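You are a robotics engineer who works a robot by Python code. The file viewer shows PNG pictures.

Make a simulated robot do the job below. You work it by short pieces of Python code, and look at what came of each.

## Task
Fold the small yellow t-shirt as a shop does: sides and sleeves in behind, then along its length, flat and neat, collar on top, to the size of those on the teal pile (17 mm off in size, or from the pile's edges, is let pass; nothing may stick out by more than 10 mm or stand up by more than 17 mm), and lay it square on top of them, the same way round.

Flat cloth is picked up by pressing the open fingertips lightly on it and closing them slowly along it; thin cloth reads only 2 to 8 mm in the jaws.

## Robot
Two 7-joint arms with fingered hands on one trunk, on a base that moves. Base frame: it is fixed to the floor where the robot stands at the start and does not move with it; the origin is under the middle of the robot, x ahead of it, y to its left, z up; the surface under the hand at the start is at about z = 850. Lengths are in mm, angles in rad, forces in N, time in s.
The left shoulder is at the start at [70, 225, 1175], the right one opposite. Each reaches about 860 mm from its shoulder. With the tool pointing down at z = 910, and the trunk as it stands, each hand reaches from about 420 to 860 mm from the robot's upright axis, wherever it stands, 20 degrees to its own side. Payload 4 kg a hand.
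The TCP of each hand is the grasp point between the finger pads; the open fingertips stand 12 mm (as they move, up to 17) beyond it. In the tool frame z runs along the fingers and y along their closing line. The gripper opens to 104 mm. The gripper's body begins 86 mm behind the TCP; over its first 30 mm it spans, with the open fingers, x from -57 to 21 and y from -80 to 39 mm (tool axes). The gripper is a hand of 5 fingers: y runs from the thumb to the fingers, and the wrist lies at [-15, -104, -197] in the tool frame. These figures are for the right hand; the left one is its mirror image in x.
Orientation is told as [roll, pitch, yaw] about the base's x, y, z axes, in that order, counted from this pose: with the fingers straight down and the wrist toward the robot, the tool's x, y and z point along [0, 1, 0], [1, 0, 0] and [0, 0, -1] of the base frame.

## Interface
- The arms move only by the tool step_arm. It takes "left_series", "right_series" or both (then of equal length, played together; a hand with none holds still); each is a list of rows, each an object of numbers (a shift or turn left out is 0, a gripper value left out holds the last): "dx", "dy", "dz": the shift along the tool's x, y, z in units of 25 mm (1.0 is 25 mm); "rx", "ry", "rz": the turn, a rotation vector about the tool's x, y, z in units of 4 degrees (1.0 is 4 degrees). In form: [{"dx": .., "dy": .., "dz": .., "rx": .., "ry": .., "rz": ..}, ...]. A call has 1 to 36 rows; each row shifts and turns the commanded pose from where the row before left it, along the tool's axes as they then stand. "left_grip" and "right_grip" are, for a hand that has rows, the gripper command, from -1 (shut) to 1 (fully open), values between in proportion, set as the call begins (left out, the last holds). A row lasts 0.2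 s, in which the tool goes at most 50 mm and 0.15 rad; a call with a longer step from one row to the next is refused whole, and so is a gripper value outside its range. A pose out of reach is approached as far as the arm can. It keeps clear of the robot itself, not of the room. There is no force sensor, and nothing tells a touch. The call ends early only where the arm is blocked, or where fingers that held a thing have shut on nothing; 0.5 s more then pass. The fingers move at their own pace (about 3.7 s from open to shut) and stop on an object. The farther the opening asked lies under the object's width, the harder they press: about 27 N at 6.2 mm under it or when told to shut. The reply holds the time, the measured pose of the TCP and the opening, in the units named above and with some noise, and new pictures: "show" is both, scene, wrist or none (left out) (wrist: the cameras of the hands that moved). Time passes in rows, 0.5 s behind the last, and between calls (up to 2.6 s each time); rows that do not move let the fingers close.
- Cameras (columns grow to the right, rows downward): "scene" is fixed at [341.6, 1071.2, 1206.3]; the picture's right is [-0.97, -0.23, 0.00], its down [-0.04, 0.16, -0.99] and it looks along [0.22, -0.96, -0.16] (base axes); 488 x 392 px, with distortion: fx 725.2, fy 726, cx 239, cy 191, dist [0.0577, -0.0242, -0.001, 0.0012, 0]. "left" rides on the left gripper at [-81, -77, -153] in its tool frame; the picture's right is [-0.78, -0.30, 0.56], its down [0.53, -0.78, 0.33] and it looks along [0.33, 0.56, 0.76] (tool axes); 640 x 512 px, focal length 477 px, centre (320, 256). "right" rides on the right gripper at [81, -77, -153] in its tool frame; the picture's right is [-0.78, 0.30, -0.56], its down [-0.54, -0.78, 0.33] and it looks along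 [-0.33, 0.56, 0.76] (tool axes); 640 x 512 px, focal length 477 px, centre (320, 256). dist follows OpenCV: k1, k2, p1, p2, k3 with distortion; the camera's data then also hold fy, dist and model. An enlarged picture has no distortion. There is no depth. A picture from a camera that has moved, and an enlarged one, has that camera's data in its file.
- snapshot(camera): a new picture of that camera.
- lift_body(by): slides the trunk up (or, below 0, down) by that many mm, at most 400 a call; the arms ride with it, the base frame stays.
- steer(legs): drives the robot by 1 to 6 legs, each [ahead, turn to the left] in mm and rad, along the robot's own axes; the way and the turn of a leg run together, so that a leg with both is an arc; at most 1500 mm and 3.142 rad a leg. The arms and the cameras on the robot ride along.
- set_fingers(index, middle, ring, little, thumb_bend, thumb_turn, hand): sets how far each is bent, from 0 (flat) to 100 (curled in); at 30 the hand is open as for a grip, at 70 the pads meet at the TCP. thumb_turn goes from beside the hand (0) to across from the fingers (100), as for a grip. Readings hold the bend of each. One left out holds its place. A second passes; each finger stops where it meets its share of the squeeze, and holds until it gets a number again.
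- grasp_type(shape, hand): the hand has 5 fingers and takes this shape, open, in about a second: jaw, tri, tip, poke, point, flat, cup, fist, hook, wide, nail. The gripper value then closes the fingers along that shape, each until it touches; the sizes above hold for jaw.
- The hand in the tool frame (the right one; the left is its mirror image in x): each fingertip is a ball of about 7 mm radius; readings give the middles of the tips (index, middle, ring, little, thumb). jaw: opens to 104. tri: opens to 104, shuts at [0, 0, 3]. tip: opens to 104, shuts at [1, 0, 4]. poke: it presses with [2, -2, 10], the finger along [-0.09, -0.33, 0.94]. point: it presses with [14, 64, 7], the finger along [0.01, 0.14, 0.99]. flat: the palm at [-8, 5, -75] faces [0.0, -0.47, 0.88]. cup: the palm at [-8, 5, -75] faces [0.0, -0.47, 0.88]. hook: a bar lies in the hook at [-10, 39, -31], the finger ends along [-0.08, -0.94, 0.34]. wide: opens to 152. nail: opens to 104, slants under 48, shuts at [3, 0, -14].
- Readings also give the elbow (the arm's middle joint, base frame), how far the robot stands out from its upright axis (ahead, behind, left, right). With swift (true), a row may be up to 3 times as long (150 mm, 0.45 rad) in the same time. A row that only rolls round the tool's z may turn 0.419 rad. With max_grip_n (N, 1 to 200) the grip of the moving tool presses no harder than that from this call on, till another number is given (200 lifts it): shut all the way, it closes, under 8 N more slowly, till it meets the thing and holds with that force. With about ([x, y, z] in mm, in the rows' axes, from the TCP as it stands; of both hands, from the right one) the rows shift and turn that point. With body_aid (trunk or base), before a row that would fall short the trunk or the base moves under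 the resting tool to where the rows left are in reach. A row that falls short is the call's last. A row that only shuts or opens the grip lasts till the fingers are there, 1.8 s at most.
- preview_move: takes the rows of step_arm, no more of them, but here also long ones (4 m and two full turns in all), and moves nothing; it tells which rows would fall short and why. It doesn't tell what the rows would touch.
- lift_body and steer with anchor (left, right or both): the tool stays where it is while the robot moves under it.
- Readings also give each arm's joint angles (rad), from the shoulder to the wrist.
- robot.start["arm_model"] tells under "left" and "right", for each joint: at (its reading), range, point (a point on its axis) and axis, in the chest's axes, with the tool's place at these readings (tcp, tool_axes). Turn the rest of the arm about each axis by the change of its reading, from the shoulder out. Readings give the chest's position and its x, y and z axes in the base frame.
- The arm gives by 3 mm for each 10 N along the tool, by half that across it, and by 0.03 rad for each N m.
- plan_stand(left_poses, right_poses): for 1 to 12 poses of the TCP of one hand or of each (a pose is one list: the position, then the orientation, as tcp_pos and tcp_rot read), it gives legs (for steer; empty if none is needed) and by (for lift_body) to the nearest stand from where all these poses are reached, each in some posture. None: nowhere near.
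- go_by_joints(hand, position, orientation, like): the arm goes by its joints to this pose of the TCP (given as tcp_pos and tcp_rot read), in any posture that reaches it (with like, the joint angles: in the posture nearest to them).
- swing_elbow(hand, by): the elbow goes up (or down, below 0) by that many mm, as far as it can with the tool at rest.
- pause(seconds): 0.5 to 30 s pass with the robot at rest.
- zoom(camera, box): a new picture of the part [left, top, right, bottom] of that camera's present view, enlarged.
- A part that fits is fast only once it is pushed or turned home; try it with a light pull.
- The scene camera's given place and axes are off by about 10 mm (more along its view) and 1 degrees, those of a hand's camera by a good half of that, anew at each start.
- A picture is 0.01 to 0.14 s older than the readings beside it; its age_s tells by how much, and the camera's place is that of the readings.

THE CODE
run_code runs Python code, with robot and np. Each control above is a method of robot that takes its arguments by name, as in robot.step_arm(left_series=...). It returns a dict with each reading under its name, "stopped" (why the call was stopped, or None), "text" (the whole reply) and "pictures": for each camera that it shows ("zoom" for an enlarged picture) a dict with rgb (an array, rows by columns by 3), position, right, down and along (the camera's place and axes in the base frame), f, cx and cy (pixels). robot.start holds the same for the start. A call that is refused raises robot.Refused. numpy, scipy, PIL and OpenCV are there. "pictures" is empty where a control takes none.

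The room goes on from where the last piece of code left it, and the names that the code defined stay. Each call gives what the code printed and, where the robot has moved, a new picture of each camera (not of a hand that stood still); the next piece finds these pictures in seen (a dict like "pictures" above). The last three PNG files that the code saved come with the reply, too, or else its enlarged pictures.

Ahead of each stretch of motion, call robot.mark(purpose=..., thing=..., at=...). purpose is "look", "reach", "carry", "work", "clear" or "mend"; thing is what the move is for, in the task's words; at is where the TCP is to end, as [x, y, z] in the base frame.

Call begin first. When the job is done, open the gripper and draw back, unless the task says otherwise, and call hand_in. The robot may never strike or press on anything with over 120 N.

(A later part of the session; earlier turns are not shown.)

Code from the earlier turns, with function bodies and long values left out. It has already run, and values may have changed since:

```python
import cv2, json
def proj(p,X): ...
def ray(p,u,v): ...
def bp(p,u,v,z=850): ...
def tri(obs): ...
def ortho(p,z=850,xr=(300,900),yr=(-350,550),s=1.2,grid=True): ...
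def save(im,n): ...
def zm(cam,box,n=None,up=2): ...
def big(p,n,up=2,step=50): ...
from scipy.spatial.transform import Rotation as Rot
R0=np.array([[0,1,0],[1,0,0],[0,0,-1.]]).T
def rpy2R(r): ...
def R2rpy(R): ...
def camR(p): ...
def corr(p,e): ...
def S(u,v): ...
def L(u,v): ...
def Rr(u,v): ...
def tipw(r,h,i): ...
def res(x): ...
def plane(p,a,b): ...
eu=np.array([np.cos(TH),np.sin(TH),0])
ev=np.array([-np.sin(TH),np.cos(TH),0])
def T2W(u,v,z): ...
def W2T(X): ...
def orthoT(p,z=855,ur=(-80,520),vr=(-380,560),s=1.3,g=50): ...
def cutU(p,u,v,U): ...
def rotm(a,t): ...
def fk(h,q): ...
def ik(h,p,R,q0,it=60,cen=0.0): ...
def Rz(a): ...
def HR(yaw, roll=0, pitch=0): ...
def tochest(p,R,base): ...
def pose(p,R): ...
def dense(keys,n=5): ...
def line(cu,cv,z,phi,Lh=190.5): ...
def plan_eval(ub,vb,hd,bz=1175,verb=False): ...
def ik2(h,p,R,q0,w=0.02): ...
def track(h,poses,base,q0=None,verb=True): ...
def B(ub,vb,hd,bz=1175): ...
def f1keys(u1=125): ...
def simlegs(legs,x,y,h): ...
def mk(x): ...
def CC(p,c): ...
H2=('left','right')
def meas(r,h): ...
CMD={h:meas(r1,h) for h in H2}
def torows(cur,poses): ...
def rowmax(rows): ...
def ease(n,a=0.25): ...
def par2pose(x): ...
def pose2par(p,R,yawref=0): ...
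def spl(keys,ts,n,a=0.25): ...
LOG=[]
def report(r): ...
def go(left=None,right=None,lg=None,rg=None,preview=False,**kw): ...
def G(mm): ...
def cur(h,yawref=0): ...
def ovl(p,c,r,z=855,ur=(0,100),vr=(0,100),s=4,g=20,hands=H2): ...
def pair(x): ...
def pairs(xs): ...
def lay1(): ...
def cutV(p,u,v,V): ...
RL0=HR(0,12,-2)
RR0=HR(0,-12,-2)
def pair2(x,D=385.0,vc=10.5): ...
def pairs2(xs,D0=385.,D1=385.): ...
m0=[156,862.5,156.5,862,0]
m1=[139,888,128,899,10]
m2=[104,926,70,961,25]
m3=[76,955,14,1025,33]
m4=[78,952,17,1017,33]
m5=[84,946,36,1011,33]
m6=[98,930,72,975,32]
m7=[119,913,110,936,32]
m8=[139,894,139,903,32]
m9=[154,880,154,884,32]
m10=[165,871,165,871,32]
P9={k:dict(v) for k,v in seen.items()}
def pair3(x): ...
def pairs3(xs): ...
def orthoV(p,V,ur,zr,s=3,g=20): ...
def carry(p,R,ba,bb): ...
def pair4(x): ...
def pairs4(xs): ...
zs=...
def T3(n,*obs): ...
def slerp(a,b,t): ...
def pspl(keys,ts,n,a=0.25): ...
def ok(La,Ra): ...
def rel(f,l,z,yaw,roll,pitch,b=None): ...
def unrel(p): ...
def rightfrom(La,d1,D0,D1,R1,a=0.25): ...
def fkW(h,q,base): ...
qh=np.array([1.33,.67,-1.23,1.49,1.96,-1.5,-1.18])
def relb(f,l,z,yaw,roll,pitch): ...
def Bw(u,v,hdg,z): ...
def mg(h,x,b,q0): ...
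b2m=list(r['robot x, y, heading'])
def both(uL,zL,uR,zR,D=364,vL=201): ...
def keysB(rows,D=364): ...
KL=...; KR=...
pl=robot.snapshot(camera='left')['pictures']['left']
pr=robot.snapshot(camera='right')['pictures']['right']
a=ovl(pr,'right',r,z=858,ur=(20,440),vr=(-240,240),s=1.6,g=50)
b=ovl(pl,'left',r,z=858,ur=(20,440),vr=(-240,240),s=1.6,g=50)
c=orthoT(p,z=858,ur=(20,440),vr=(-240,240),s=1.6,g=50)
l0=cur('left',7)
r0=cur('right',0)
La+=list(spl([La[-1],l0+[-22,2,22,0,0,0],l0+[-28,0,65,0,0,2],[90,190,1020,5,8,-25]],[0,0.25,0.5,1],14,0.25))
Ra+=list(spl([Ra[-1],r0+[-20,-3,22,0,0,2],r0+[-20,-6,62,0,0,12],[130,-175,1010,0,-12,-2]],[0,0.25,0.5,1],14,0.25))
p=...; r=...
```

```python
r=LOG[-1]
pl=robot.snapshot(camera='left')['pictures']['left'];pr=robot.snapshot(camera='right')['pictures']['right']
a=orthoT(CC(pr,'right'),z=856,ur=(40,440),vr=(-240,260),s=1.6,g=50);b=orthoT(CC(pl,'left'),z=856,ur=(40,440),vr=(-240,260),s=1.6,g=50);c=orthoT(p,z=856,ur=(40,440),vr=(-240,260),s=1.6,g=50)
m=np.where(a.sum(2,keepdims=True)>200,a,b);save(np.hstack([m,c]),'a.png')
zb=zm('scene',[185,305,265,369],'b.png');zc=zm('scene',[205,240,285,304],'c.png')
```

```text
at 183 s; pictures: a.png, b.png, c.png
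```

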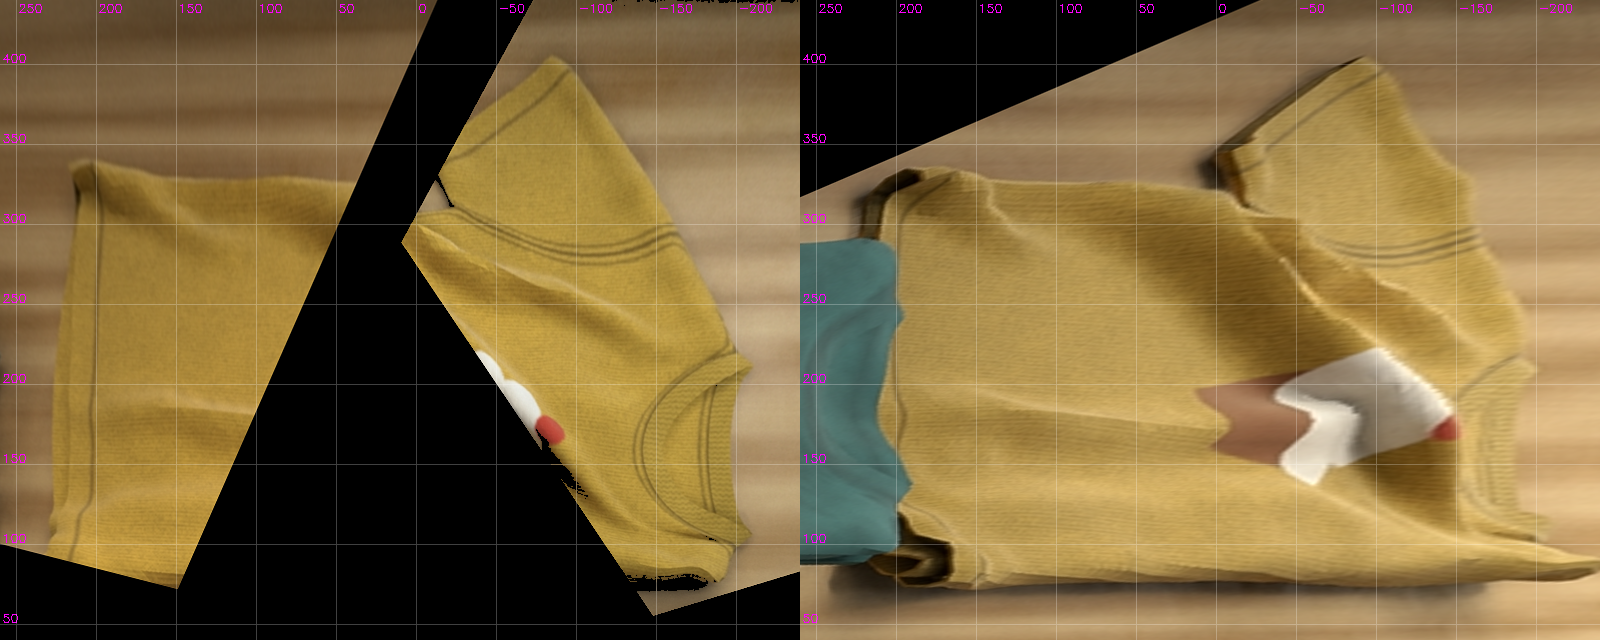

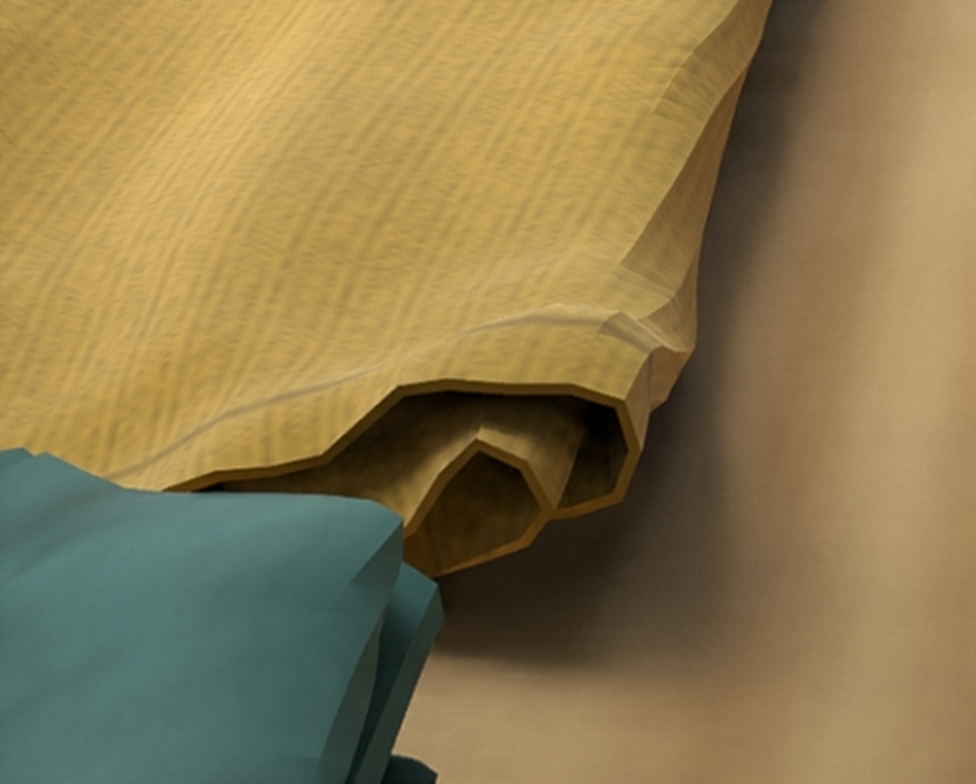

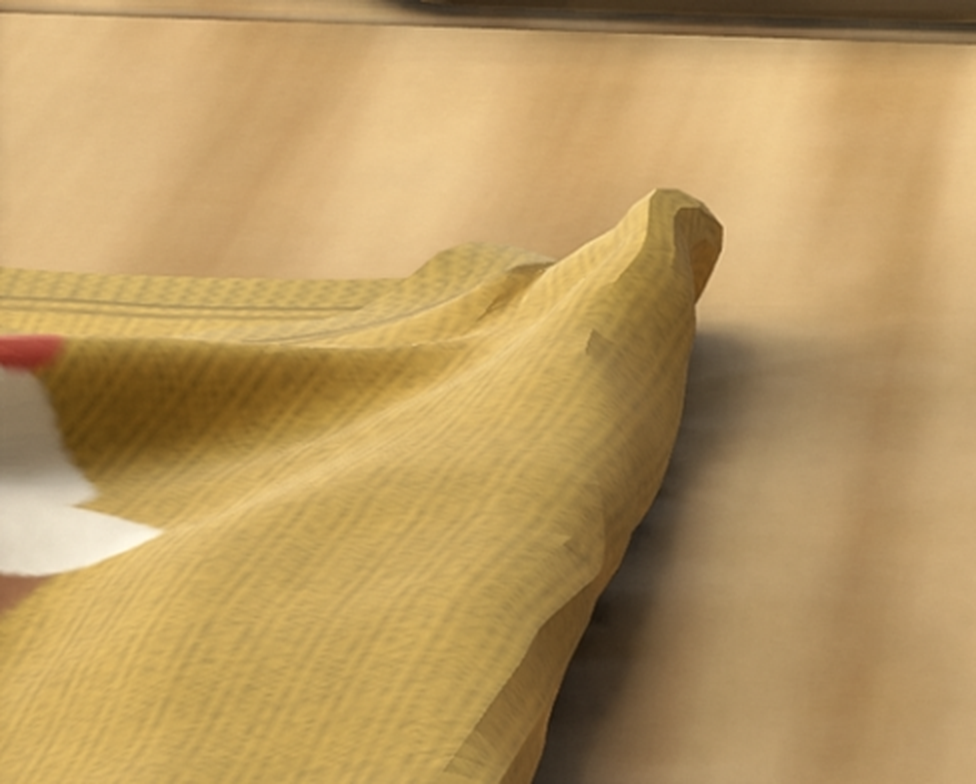

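```python
for k in ['P5','P6','P7','P8','P9','P10','P11','P12','P13','P14','P15','P16','zs','zl','zd','z2','z3']:
    x=globals().get(k)
    print(k,type(x).__name__,list(x.keys()) if isinstance(x,dict) else '')
def tile(ims,w=640):
    ims=[cv2.resize(i,(w,int(w*0.8)),interpolation=cv2.INTER_CUBIC) for i in ims]
    while len(ims)%3: ims.append(np.zeros_like(ims[0]))
    return np.vstack([np.hstack(ims[i:i+3]) for i in range(0,len(ims),3)])
ims=[]
for k in ['P9','P10']:
    x=globals()[k]
    for c_ in x:
        if isinstance(x[c_],dict): ims.append(x[c_]['rgb'])
ims.append(zs['rgb'])
save(tile(ims),'a.png')
```

```text
P5 dict ['scene', 'right', 'left']
P6 dict ['scene', 'right', 'left']
P7 dict ['scene', 'right', 'left']
P8 dict ['scene', 'right', 'left']
P9 dict ['scene', 'right', 'left']
P10 dict ['scene', 'right', 'left']
P11 dict ['scene', 'right', 'left']
P12 dict ['scene', 'right', 'left']
P13 dict ['scene', 'right', 'left']
P14 dict ['scene', 'right', 'left']
P15 dict ['scene', 'right', 'left']
P16 dict ['scene', 'right', 'left']
zs dict ['position', 'right', 'down', 'along', 'f', 'cx', 'cy', 'age_s', 'rgb']
zl dict ['position', 'right', 'down', 'along', 'f', 'cx', 'cy', 'age_s', 'rgb']
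zd dict ['position', 'right', 'down', 'along', 'f', 'cx', 'cy', 'age_s', 'rgb']
z2 dict ['position', 'right', 'down', 'along', 'f', 'cx', 'cy', 'age_s', 'rgb']
z3 dict ['position', 'right', 'down', 'along', 'f', 'cx', 'cy', 'age_s', 'rgb']
at 183 s; pictures: a.png
```

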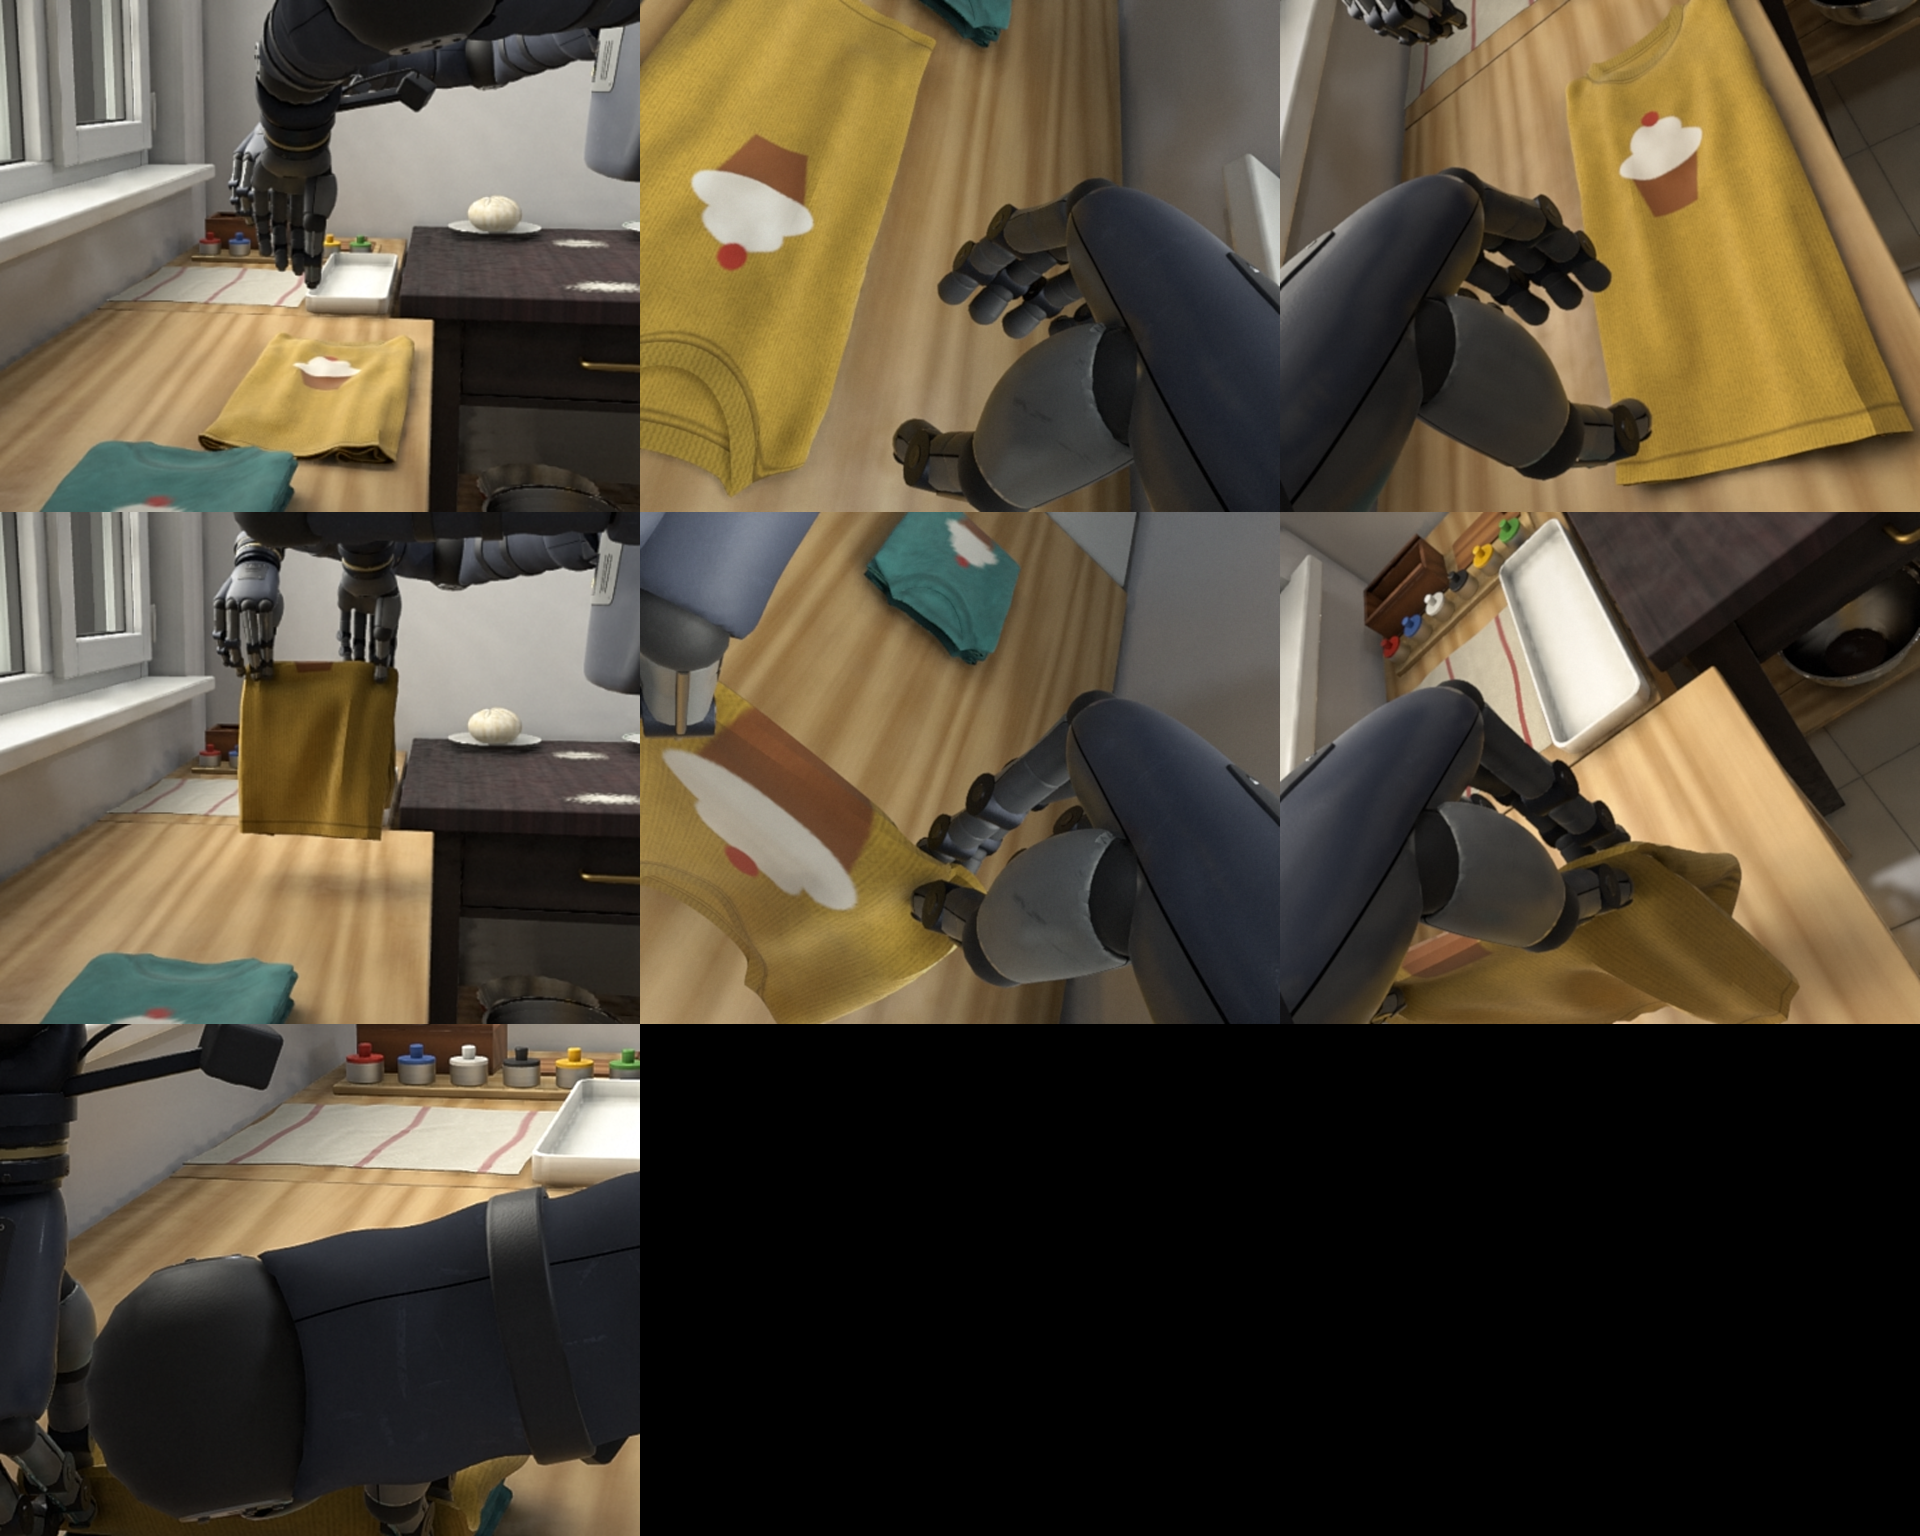

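```python
for k in ['k3','k4','k5','k6','K','K2','K3','lt','rt','lp','rp','sh','m0','m1','m2','m3','m4','m5','m6','m7','m8','m9','m10','n0','n3','n4','n5','s0','s1','s2','s3','s4','s5','s6','s7','s8','s9']:
    x=globals().get(k)
    try: print(k,np.round(np.array(x,float),1).tolist())
    except Exception as e: print(k,type(x))
print(pose2par(np.zeros(3),RL0),pose2par(np.zeros(3),RR0))
for r_ in LOG:
    print(r_['t'],[pose2par(*meas(r_,h),{'left':-20,'right':20}[h]).round().astype(int).tolist() for h in H2],r_['left_opening'],r_['right_opening'],round(r_['chest position'][2]))
```

```text
k3 [195.0, -30.0, 1200.0, -28.0, 194.0, 12.0, -8.0, -20.0]
k4 [240.0, 0.0, 1255.0, -62.0, 194.0, 30.0, -15.0, -15.0]
k5 [280.0, 12.0, 1245.0, -90.0, 194.0, 38.0, -20.0, -10.0]
k6 [180.0, 12.0, 1005.0, -90.0, 194.0, 36.0, -22.0, -10.0]
K [[280.0, 12.0, 1245.0, -90.0, 194.0, 38.0, -20.0, -10.0], [350.0, 12.0, 1238.0, -90.0, 194.0, 47.0, -22.0, -10.0], [372.0, 12.0, 1208.0, -90.0, 194.0, 48.0, -22.0, -10.0], [350.0, 12.0, 1178.0, -90.0, 194.0, 47.0, -22.0, -10.0], [275.0, 12.0, 1103.0, -90.0, 194.0, 42.0, -22.0, -10.0], [180.0, 12.0, 1005.0, -90.0, 194.0, 36.0, -22.0, -10.0]]
K2 [[180.0, 12.0, 1005.0, -90.0, 194.0, 36.0, -22.0, -10.0], [140.0, 12.0, 998.0, -90.0, 194.0, 34.0, -22.0, -10.0], [100.0, 12.0, 966.0, -90.0, 194.0, 33.0, -22.0, -10.0], [72.0, 12.0, 938.0, -90.0, 194.0, 32.0, -22.0, -10.0]]
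K3 [[72.0, 12.0, 938.0, -90.0, 194.0, 32.0, -22.0, -10.0], [52.0, 12.0, 902.0, -90.0, 194.0, 31.0, -22.0, -10.0], [30.0, 12.0, 885.0, -90.0, 194.0, 30.0, -22.0, -10.0], [4.0, 12.0, 875.0, -90.0, 194.0, 30.0, -22.0, -10.0]]
lt [4.0, -6.5, 868.0, -90.0, 0.0, -0.5]
rt [152.0, -7.0, 868.0, 90.0, 0.0, -1.0]
lp [4.0, -5.5, 864.0, -90.0, 0.0, -0.3]
rp [84.0, 308.0, 913.5, 7.0, -12.0, -4.0]
sh [20.0, 115.0, 0.0]
m0 [156.0, 862.5, 156.5, 862.0, 0.0]
m1 [139.0, 888.0, 128.0, 899.0, 10.0]
m2 [104.0, 926.0, 70.0, 961.0, 25.0]
m3 [76.0, 955.0, 14.0, 1025.0, 33.0]
m4 [78.0, 952.0, 17.0, 1017.0, 33.0]
m5 [84.0, 946.0, 36.0, 1011.0, 33.0]
m6 [98.0, 930.0, 72.0, 975.0, 32.0]
m7 [119.0, 913.0, 110.0, 936.0, 32.0]
m8 [139.0, 894.0, 139.0, 903.0, 32.0]
m9 [154.0, 880.0, 154.0, 884.0, 32.0]
m10 [165.0, 871.0, 165.0, 871.0, 32.0]
n0 [78.8, -5.8, 864.0, 0.0, -0.3, -0.5, 149.5]
n3 [90.0, -125.0, 1070.0, 0.0, 0.0, 0.0, 151.0]
n4 [100.0, -110.0, 1115.0, 0.0, 0.0, 0.0, 151.0]
n5 [40.3, -125.6, 1125.0, -39.0, -12.0, 12.0, 151.0]
s0 [165.5, 194.4, 1124.7, 12.0, -7.7, 2.3]
s1 [166.0, 238.0, 1096.0, 22.0, -5.0, -2.5]
s2 [166.0, 244.0, 1083.0, 23.0, -5.0, -2.5]
s3 [165.5, 275.0, 1077.0, 24.0, -5.0, -2.5]
s4 [165.0, 320.0, 1050.0, 25.0, -5.0, -2.0]
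s5 [165.0, 365.0, 1010.0, 26.0, -4.5, -1.5]
s6 [164.5, 410.0, 968.0, 28.0, -7.0, -1.0]
s7 [164.0, 436.0, 936.0, 29.0, -8.0, 0.0]
s8 [164.0, 448.0, 918.0, 30.0, -8.0, 0.0]
s9 [165.5, 459.0, 908.0, 30.0, -5.0, 0.0]
[-494.55367238   16.39100762    0.            0.           12.           -2.        ] [-494.55367238   16.39100762    0.            0.          -12.           -2.        ]
10.2 [[14, -96, 879, -90, 0, 0], [398, -96, 880, 90, -20, 0]] 44.2 44.2 1175
11.7 [[14, -95, 864, -90, 0, 0], [399, -95, 864, 90, -20, -3]] 44.2 44.5 1175
14.1 [[13, -96, 865, -90, 0, -1], [398, -94, 865, 90, -20, -3]] 0.0 0.0 1175
17.6 [[-12, -35, 1059, -96, 0, 0], [375, -76, 1059, 84, -20, -3]] 0.0 0.0 1175
22.8 [[280, 206, 1245, -180, 0, 38], [280, -182, 1244, 0, -10, -20]] 0.0 0.0 1175
30.7 [[180, 206, 1004, -180, 0, 36], [180, -181, 1005, 0, -10, -22]] 0.0 0.0 1300
33.4 [[72, 206, 937, -180, 0, 32], [72, -181, 937, 0, -10, -22]] 0.0 0.0 1301
35.9 [[4, 206, 874, -180, 0, 30], [3, -181, 875, 0, -10, -22]] 0.0 0.0 1301
42.8 [[110, 190, 1029, -85, 0, 0], [140, -199, 1030, 20, 0, 5]] 44.5 43.1 1300
46.9 [[178, 202, 865, 0, 12, -2], [176, -177, 866, 0, -12, -2]] 44.5 43.1 1300
47.8 [[178, 202, 864, 0, 12, -2], [177, -180, 864, 0, -12, -2]] 44.5 43.4 1300
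50.3 [[157, 202, 864, 0, 12, -2], [156, -180, 864, 0, -12, -2]] 0.0 0.0 1300
55.1 [[76, 197, 955, -15, 0, 30], [14, -175, 1025, -15, -24, 30]] 0.0 0.0 1300
58.2 [[99, 201, 929, -8, 4, 30], [71, -179, 975, -8, -19, 30]] 0.0 0.0 1301
61.1 [[165, 203, 870, 0, 12, 30], [164, -181, 871, 0, -12, 30]] 0.0 0.0 1301
62.2 [[166, 197, 870, 0, 12, 30], [164, -184, 871, 0, -12, 30]] 0.0 0.0 1300
68.2 [[75, 169, 1030, -80, 0, 0], [165, -169, 1030, 80, 0, 0]] 48.4 48.2 1301
71.3 [[5, -7, 867, -90, 0, 0], [151, -6, 868, 90, 0, -1]] 48.2 48.2 1300
72.1 [[5, -6, 865, -90, 0, -1], [153, -5, 865, 90, 0, -1]] 48.2 48.2 1300
76.7 [[4, -6, 866, -90, 0, 0], [153, -4, 866, 90, 0, -1]] 0.0 0.0 1300
81.8 [[25, -111, 1113, -90, 0, 0], [175, -110, 1114, 90, 0, 0]] 0.0 0.0 1300
86.2 [[-18, -79, 1123, -129, 0, -12], [99, -173, 1124, 51, 0, 12]] 0.0 0.0 1300
90.0 [[94, 196, 1122, -90, -1, -12], [244, 197, 1122, 90, 0, 12]] 0.0 0.0 1300
95.8 [[90, 236, 1098, -90, 0, -22], [240, 240, 1092, 90, 0, 22]] 0.0 0.0 1300
100.6 [[89, 364, 1011, -90, 0, -26], [239, 367, 1007, 90, 0, 26]] 0.0 0.0 1299
103.7 [[88, 449, 920, -90, 0, -30], [238, 448, 915, 90, 0, 30]] 0.0 0.0 1300
105.1 [[89, 457, 912, -90, 0, -30], [238, 459, 906, 90, 0, 30]] 0.0 0.0 1300
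113.5 [[165, 475, 1069, -82, 0, 0], [274, 270, 1074, 82, 0, 0]] 39.8 42.0 1300
117.8 [[60, 560, 1090, -75, 0, 0], [81, 300, 930, 8, -12, -4]] 43.1 44.2 1299
119.0 [[60, 560, 1090, -75, 0, 0], [83, 308, 913, 7, -12, -4]] 43.1 44.5 1299
123.4 [[60, 560, 1090, -75, 0, 0], [83, 308, 914, 7, -12, -4]] 43.1 0.0 1299
126.9 [[30, 600, 1080, -68, 0, -8], [124, 365, 1119, 20, -12, -4]] 43.1 0.0 1300
131.6 [[-71, 631, 1060, -45, 0, -19], [105, 451, 1389, 39, -12, -12]] 43.1 0.0 1299
141.8 [[8, 529, 1055, 130, -65, 0], [125, 565, 1389, 39, -12, -12]] 52.4 0.0 1300
143.5 [[54, 562, 1030, 130, -65, 0], [125, 566, 1388, 39, -12, -12]] 60.8 0.0 1300
148.7 [[54, 562, 1030, 130, -65, 0], [125, 565, 1388, 39, -12, -12]] 0.0 0.0 1300
153.8 [[90, 571, 1269, 59, 0, -55], [316, 288, 1268, 39, -12, -19]] 0.0 0.0 1300
157.7 [[121, 201, 1269, 19, 1, -55], [120, -162, 1268, 0, -12, -20]] 0.0 0.0 1300
165.3 [[155, 202, 1002, 13, 6, -40], [171, -161, 1001, 3, -12, -24]] 0.0 0.0 1299
169.6 [[383, 200, 1202, 17, 0, -52], [398, -161, 1200, 2, -12, -33]] 0.0 0.0 1300
174.1 [[251, 202, 1002, 14, 6, -40], [258, -166, 1000, 1, -12, -25]] 0.0 0.0 1298
178.6 [[102, 204, 876, 6, 10, -31], [85, -166, 871, 0, -12, -27]] 0.0 0.0 1300
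183.5 [[95, 192, 1019, 5, 8, -25], [132, -174, 1008, 0, -12, -2]] 46.5 45.4 1297
at 183 s; pictures: none, as the robot has not moved
```

```python
base=(b2m[0],b2m[1],b2m[2],1297.5)
tg=par2pose([215,195,1000,0,12,-2]);qg,o_=track('left',[tg]*4,base,qh,verb=False);print(qg.round(2),o_[-1])
def R2rpy(R):
    y,p_,r_=Rot.from_matrix(R@R0.T).as_euler('ZYX');return [r_,p_,y]
print(np.abs(rpy2R(R2rpy(tg[1]))-tg[1]).max())
qn=np.array(LOG[-1]['left_joint angles'])
for s in np.linspace(0,1,9):
    q=qn+(qg-qn)*s;p_,R_,Ps,As=fkW('left',q,base);print(round(s,2),pose2par(p_,R_).round(),'elbow',W2T(Ps[3]).round(),'wrist',W2T(Ps[5]).round())
```

```text
[ 1.15  0.41 -1.29  1.52  0.5  -1.45  0.99] (np.float64(6.015374180597537e-05), np.float64(4.970604871198069e-07), np.float64(0.5532600508845595))
2.220446049250313e-16
0.0 [  92.  193. 1020.    5.    8.  -25.] elbow [-241.  381.  995.] wrist [ -85.  165. 1154.]
0.12 [ 157.  148. 1122.   16.  -16.  -52.] elbow [-212.  387. 1009.] wrist [ -65.  154. 1153.]
0.25 [ 161.   77. 1212.   30.  -50.  -70.] elbow [-184.  392. 1026.] wrist [ -44.  146. 1153.]
0.38 [ 124.   -5. 1243.   17.  -61.  -80.] elbow [-158.  398. 1046.] wrist [ -22.  140. 1154.]
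0.5 [  83.  -65. 1203.  -56.   -9.  -74.] elbow [-135.  403. 1068.] wrist [   1.  138. 1156.]
0.62 [  74.  -74. 1117.  -66.   -8.  -50.] elbow [-114.  409. 1093.] wrist [  26.  140. 1160.]
0.75 [ 103.  -25. 1032.  -57.  -10.  -23.] elbow [ -96.  415. 1119.] wrist [  51.  145. 1167.]
0.88 [159.  73. 986. -34.  -2.  -3.] elbow [ -81.  420. 1147.] wrist [  77.  155. 1178.]
1.0 [ 215.  195. 1000.   -0.   12.   -2.] elbow [ -69.  426. 1176.] wrist [ 104.  169. 1192.]
at 183 s; pictures: none, as the robot has not moved
```

```python
robot.mark(purpose='reach',thing='yellow t-shirt: hem at the far side fold line',at=T2W(248,199,862).tolist())
try:
    r=robot.go_by_joints(hand='left',position=tg[0].tolist(),orientation=R2rpy(tg[1]),like=qg.tolist());CMD['left']=tg;LOG.append(r);report(r)
except robot.Refused as e: print('refused',e)
```

```text
t 188.2 stopped None
left meas [215.3 195.1 999.8  -0.1  12.1  -1.7] meas-cmd [ 0.3  0.1 -0.2 -0.1  0.1  0.3] open 46.5 q [1.11, 0.41, -1.24, 1.53, 0.47, -1.47, 0.96]
right meas [ 131.9 -173.9 1008.4   -0.   -12.    -2. ] meas-cmd [ 1.9  1.1 -1.6 -0.   0.  -0. ] open 45.4 q [1.6, 0.94, -1.93, 1.98, 0.7, -1.17, 1.27]
at 188 s; pictures: scene, left
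```

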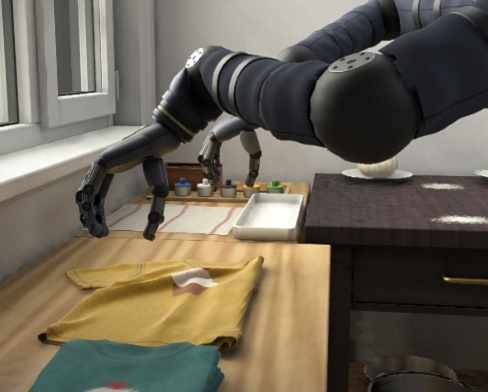

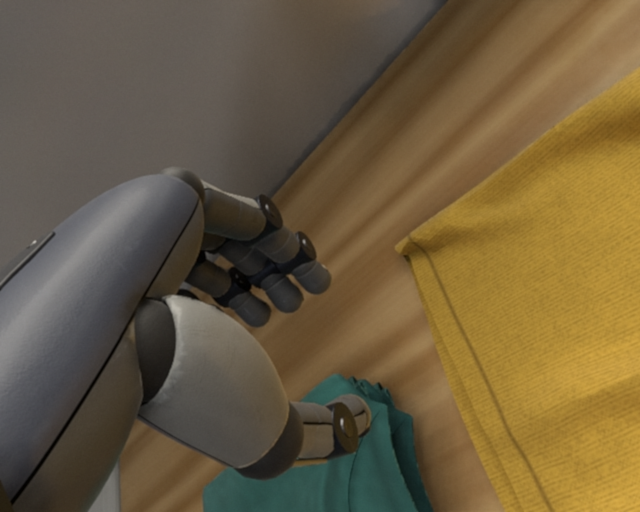

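```python
CMD['right']=(CMD['right'][0]+1.7*eu+1.2*ev,CMD['right'][1])
pl2=seen['left']
a=orthoT(CC(pl2,'left'),z=855,ur=(180,350),vr=(120,290),s=4,g=20);b=orthoT(CC(pr,'right'),z=856,ur=(60,310),vr=(-230,-80),s=2.72,g=20)
save(np.hstack([a,b[:a.shape[0]]]),'a.png')
```

```text
at 188 s; pictures: a.png
```

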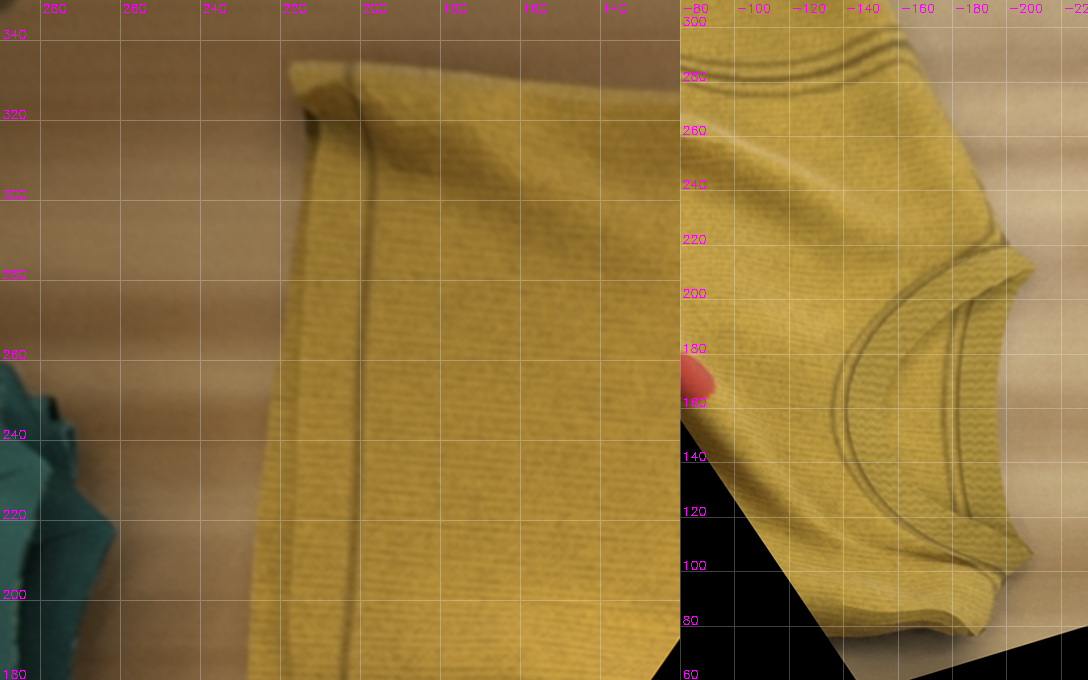

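```python
ims=[orthoT(CC(P9[c_],c_),z=860,ur=(-60,220),vr=(-260,260),s=1.8,g=20) for c_ in('left','right','scene')]
save(np.vstack(ims),'a.png')
```

```text
at 188 s; pictures: a.png
```

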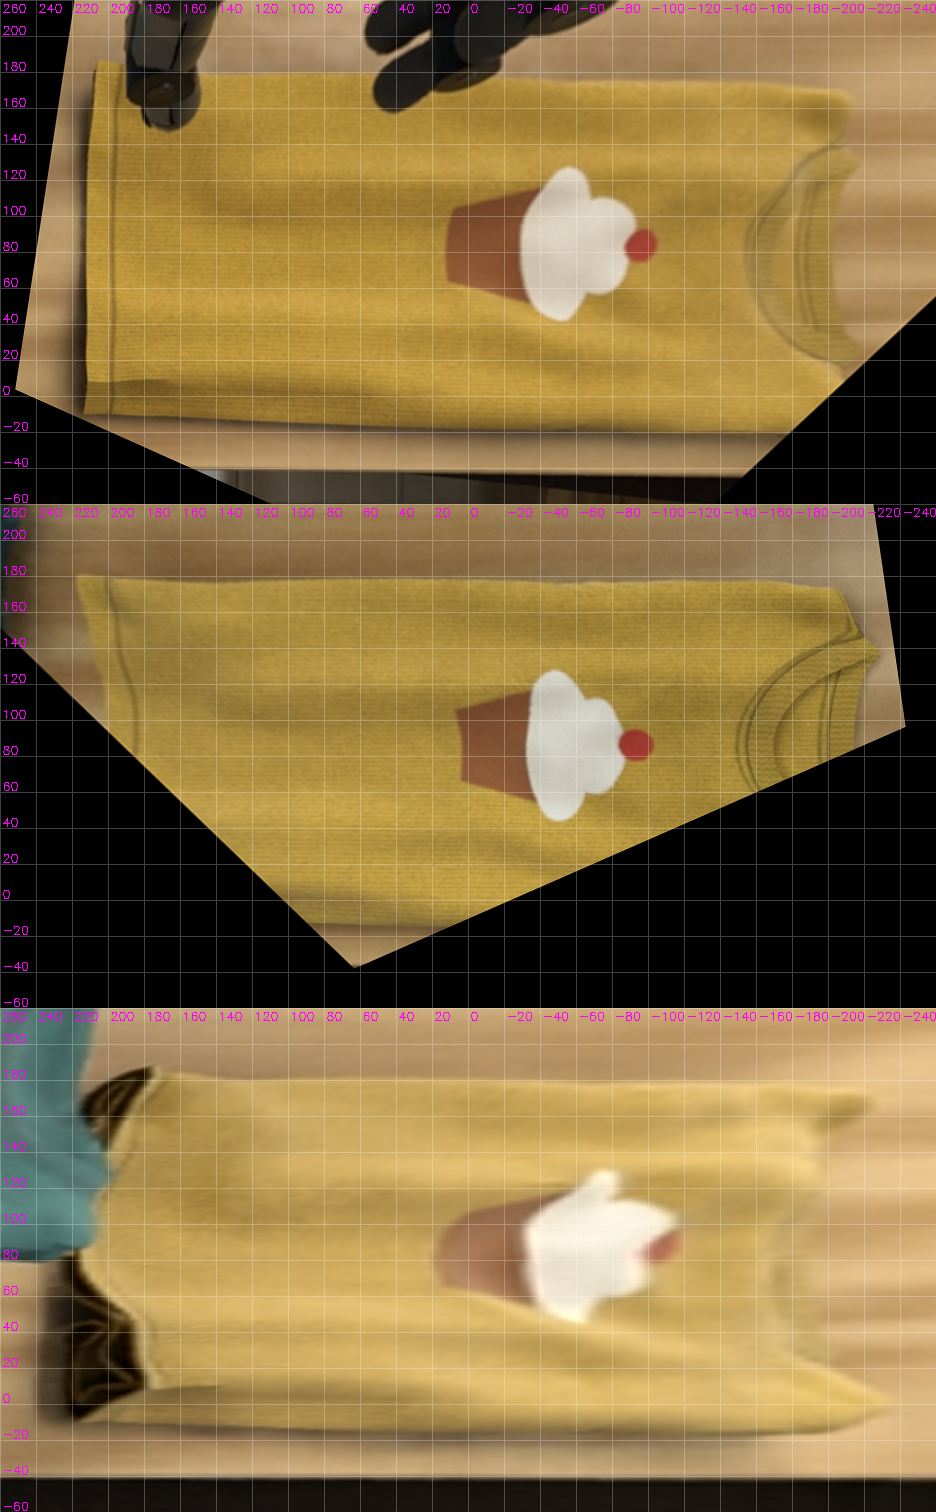

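```python
UP=244.5
def Fk(u0):
    d=u0-177.5
    return [np.array(m,float)+[d,0,d,0,0] for m in (m0,m1,m2,m3,m4,m5,m6,m7,m8,m9,m10)]
MK=Fk(UP);print(np.round(MK,1))
r=LOG[-1]
for bz in (1297,1240):
    b=(b2m[0],b2m[1],b2m[2],bz)
    PL,PR=pairs2(MK,383,383)
    for h,P_ in(('left',PL),('right',PR)):
        q,o=track(h,[par2pose(x) for x in P_],b,np.array(r[h+'_joint angles']),verb=False);print(bz,h,np.round([x[2] for x in o],2),np.round(max(x[0] for x in o),1),q.round(2))
```

```text
[[ 223.   862.5  223.5  862.     0. ]
 [ 206.   888.   195.   899.    10. ]
 [ 171.   926.   137.   961.    25. ]
 [ 143.   955.    81.  1025.    33. ]
 [ 145.   952.    84.  1017.    33. ]
 [ 151.   946.   103.  1011.    33. ]
 [ 165.   930.   139.   975.    32. ]
 [ 186.   913.   177.   936.    32. ]
 [ 206.   894.   206.   903.    32. ]
 [ 221.   880.   221.   884.    32. ]
 [ 232.   871.   232.   871.    32. ]]
1297 left [0.74 0.73 0.56 0.53 0.55 0.57 0.58 0.6  0.55 0.44 0.2 ] 0.9 [ 1.23 -0.1  -1.53  0.23  1.2  -1.2   0.3 ]
1297 right [0.61 0.62 0.65 0.51 0.54 0.56 0.57 0.6  0.64 0.67 0.5 ] 0.0 [ 1.32  0.28 -1.87  0.54  1.54 -1.1   0.24]
1240 left [0.71 0.61 0.52 0.52 0.55 0.56 0.57 0.58 0.61 0.53 0.45] 0.0 [ 1.33  0.05 -1.57  0.55  1.23 -1.33  0.45]
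1240 right [0.62 0.64 0.62 0.47 0.49 0.51 0.56 0.58 0.61 0.63 0.65] 0.0 [ 1.45  0.36 -1.92  0.74  1.57 -1.17  0.32]
at 188 s; pictures: none, as the robot has not moved
```

```python
robot.mark(purpose='reach',thing='yellow t-shirt: hem and shoulder at the far side fold line',at=T2W(245,199,862).tolist())
z0=LOG[-1]['chest position'][2]
r=robot.lift_body(by=-70);print(r['stopped'],r['chest position'],z0)
for h in H2: CMD[h]=(CMD[h][0]+[0,0,-70],CMD[h][1])
LOG.append(r);report(r)
l0=cur('left');r0=cur('right')
La=list(spl([l0,[240,198,900,0,12,-2],[245,199,867,0,12,-2]],[0,0.65,1],11,0.3));Ra=list(spl([r0,[232,-168,905,0,-12,-2],[244,-166,867,0,-12,-2]],[0,0.65,1],11,0.3))
if ok(La,Ra):
    r=go(La,Ra)
```

```text
None [65.6, 75.2, 1229.4] 1299.4
t 189.6 stopped None
left meas [215.3 194.7 930.6  -0.3  12.1  -1.8] meas-cmd [ 0.3 -0.3  0.6 -0.3  0.1  0.2] open 46.5 q [1.11, 0.41, -1.24, 1.53, 0.47, -1.47, 0.95]
right meas [ 131.4 -174.2  939.2   -0.1  -11.9   -2.1] meas-cmd [-0.3 -0.4 -0.8 -0.1  0.1 -0.1] open 45.4 q [1.6, 0.94, -1.92, 1.98, 0.7, -1.18, 1.27]
left 11 [11.466  0.   ]
right 11 [24.43  0.  ]
t 192.2 stopped None
left meas [244.8 199.  866.9  -0.2  12.2  -1.7] meas-cmd [-0.2 -0.  -0.1 -0.2  0.2  0.3] open 46.5 q [1.06, 0.35, -1.28, 1.31, 0.41, -1.28, 0.93]
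right meas [ 243.7 -165.5  865.    -0.1  -11.9   -1.8] meas-cmd [-0.3  0.5 -2.  -0.1  0.1  0.2] open 45.4 q [1.44, 0.65, -1.91, 1.41, 0.74, -0.92, 1.15]
at 192 s; pictures: scene, right, left
```

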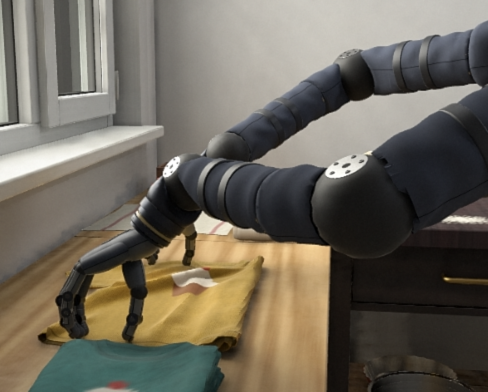

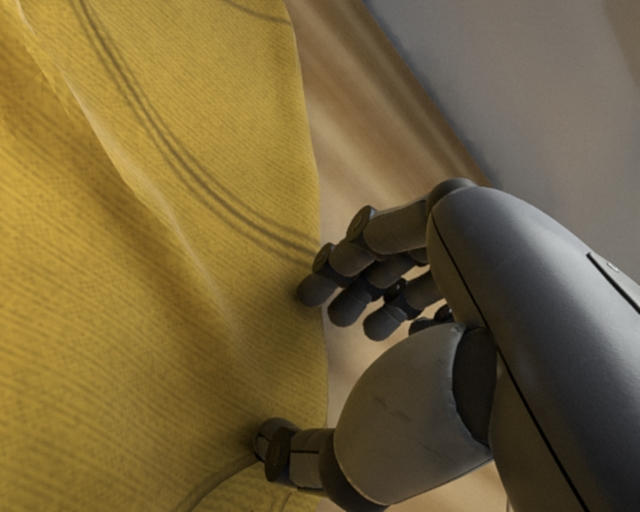

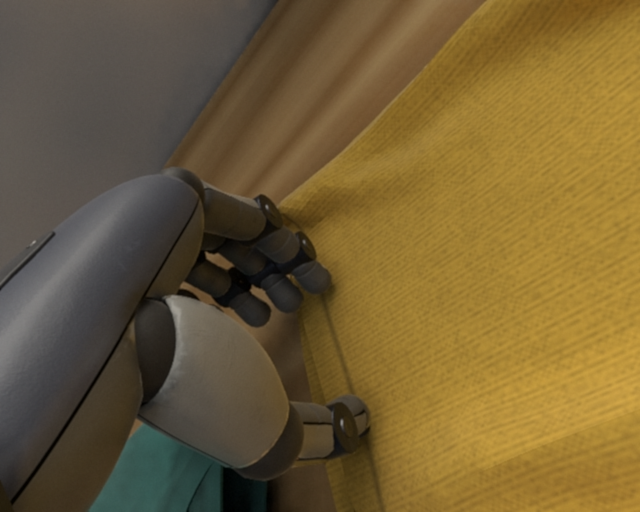

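```python
r=LOG[-1]
a=ovl(seen['left'],'left',r,z=854,ur=(190,310),vr=(150,270),s=5,g=20,hands=['left']);b=ovl(seen['right'],'right',r,z=854,ur=(190,310),vr=(-230,-110),s=5,g=20,hands=['right'])
save(np.hstack([a,b]),'a.png')
for h in H2: print(h,[W2T(tipw(r,h,i)).round(1).tolist() for i in range(5)])
r_=[x for x in LOG if abs(x['t']-47.8)<0.1][0]
for h in H2: print('first',h,[W2T(tipw(r_,h,i)).round(1).tolist() for i in range(5)])
```

```text
left [[274.5, 193.9, 862.8], [274.8, 210.2, 866.2], [276.2, 226.3, 872.2], [277.8, 238.9, 888.9], [214.2, 199.5, 863.4]]
right [[273.8, -160.6, 860.8], [273.7, -176.6, 864.1], [274.7, -193.0, 872.1], [276.7, -205.3, 886.8], [212.9, -167.2, 860.9]]
first left [[206.3, 196.4, 859.5], [207.1, 213.6, 863.0], [206.6, 229.3, 869.9], [207.9, 241.4, 885.9], [147.7, 202.9, 860.1]]
first right [[206.6, -175.3, 859.6], [205.2, -191.8, 863.2], [206.1, -207.4, 870.0], [207.3, -219.7, 885.6], [146.6, -179.9, 860.7]]
at 192 s; pictures: a.png
```

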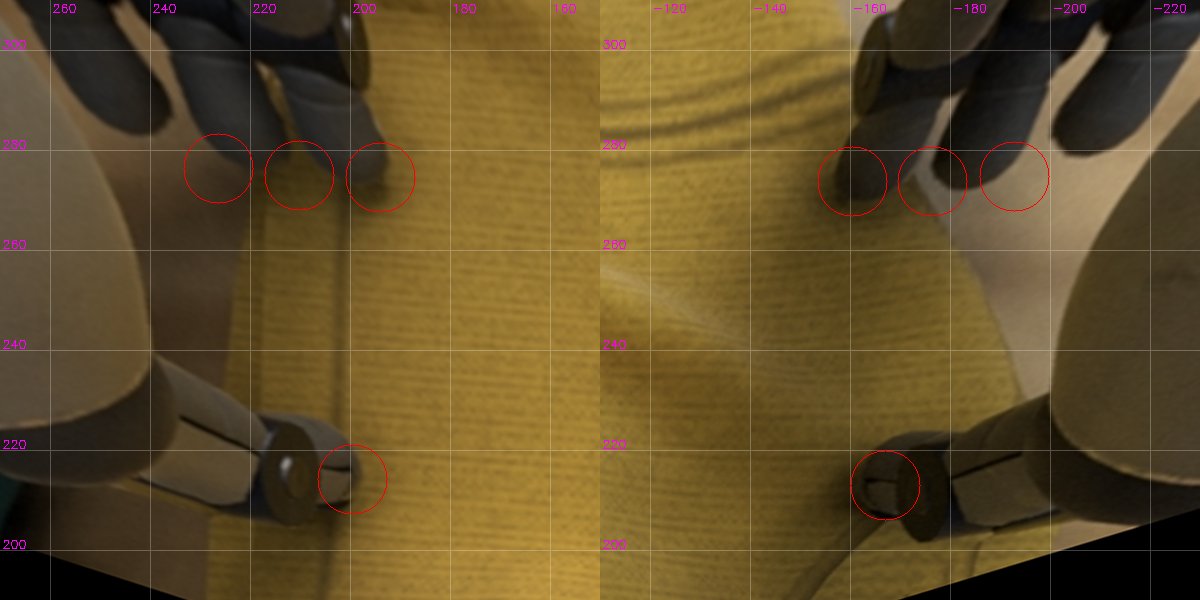

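```python
l0=np.array([245,199.5,862.5,0,12,-2]);r0=np.array([244,-166.5,863.3,0,-12,-2])
r=go([(cur('left')+l0)/2,l0],[(cur('right')+r0)/2,r0])
sh_=[min(1,(i+1)/8) for i in range(10)]
La=[l0+[-21.5*s,0,0,0,0,0] for s in sh_];Ra=[r0+[-21*s,0,0,0,0,0] for s in sh_]
r=go(La,Ra,-1,-1)
z_=zm('scene',[30,190,290,392],'z.png')
```

```text
t 192.9 stopped None
left meas [244.7 199.4 863.5  -0.2  12.1  -1.8] meas-cmd [-0.3 -0.1  1.  -0.2  0.1  0.2] open 46.5 q [1.05, 0.34, -1.28, 1.3, 0.41, -1.27, 0.94]
right meas [ 243.9 -165.6  864.1   -0.1  -11.9   -1.8] meas-cmd [-0.1  0.9  0.8 -0.1  0.1  0.2] open 45.6 q [1.44, 0.65, -1.91, 1.4, 0.74, -0.91, 1.14]
t 195.3 stopped None
left meas [223.3 199.2 864.7   0.1  12.1  -2.2] meas-cmd [-0.2 -0.3  2.2  0.1  0.1 -0.2] open 0.0 q [1.02, 0.38, -1.28, 1.41, 0.38, -1.33, 0.98]
right meas [ 223.8 -165.7  864.4   -0.1  -11.9   -2.1] meas-cmd [ 0.8  0.8  1.1 -0.1  0.1 -0.1] open 0.0 q [1.43, 0.7, -1.9, 1.5, 0.69, -0.95, 1.2]
at 195 s; pictures: scene, right, left, z.png
```

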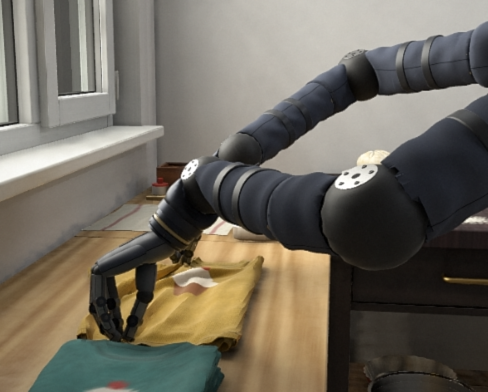

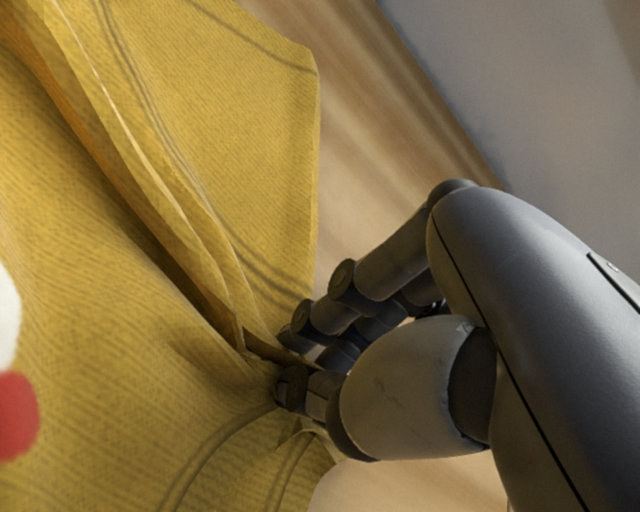

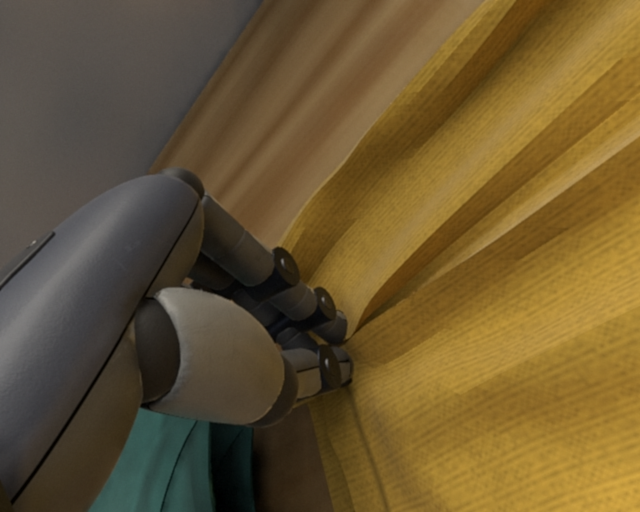

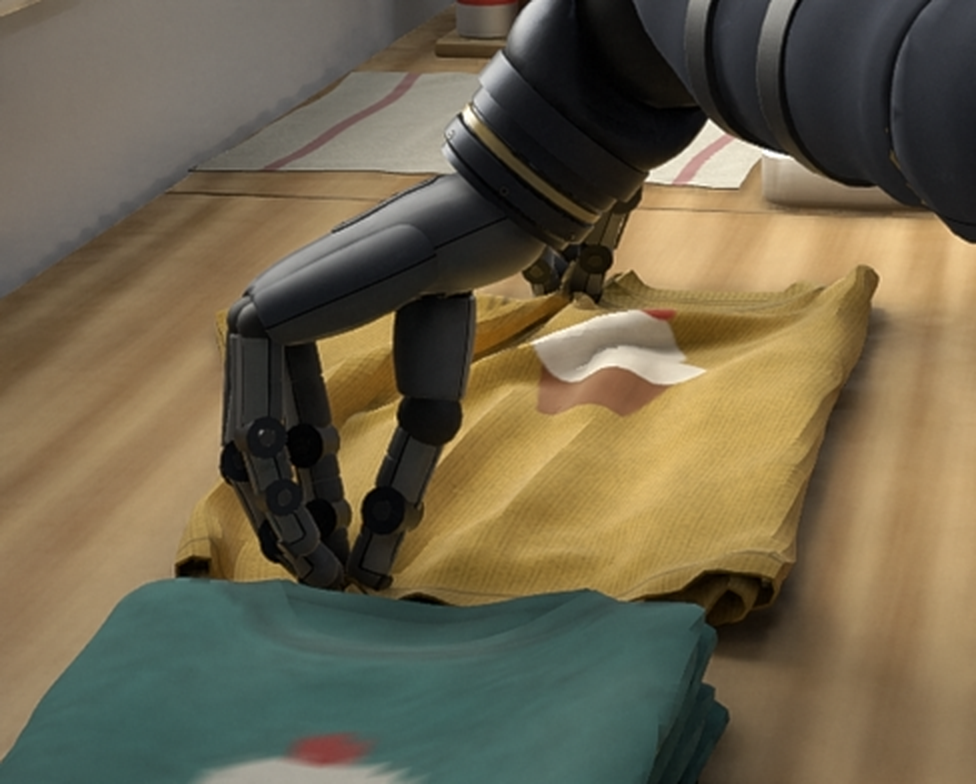

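```python
za=zm('left',[250,260,410,440],'a.png',1);zb=zm('right',[210,280,390,470],'b.png',1);zc=zm('scene',[85,305,160,360],'c.png')
r=LOG[-1];print(r['left_bend'],r['left_fingertips'],r['right_bend'],r['right_fingertips'])
r_=[x for x in LOG if abs(x['t']-50.3)<0.1][0];print(r_['left_bend'],r_['left_fingertips'],r_['right_bend'],r_['right_fingertips'])
```

```text
[68.0, 71.0, 72.0, 72.0, 70.0, 100.0] [[-7.0, 4.1, 5.1], [10.9, 1.8, 5.4], [27.1, -0.3, -0.4], [43.7, 2.2, -12.3], [0.1, -10.0, 3.7]] [68.0, 70.0, 72.0, 72.0, 70.0, 100.0] [[5.4, 5.0, 3.9], [-14.2, 4.5, 5.0], [-28.5, -0.4, -0.2], [-43.3, 1.9, -12.7], [-0.5, -10.1, 4.1]]
[68.0, 71.0, 72.0, 72.0, 70.0, 100.0] [[-5.6, 4.4, 5.2], [9.4, 4.1, 3.9], [28.4, 0.3, -0.2], [43.2, 1.6, -12.2], [0.3, -10.1, 3.4]] [68.0, 70.0, 72.0, 72.0, 69.0, 100.0] [[6.0, 4.1, 3.6], [-10.4, 4.0, 5.6], [-27.1, -0.1, 0.6], [-43.4, 1.2, -11.8], [0.1, -12.2, 3.8]]
at 197 s; pictures: a.png, b.png, c.png
```

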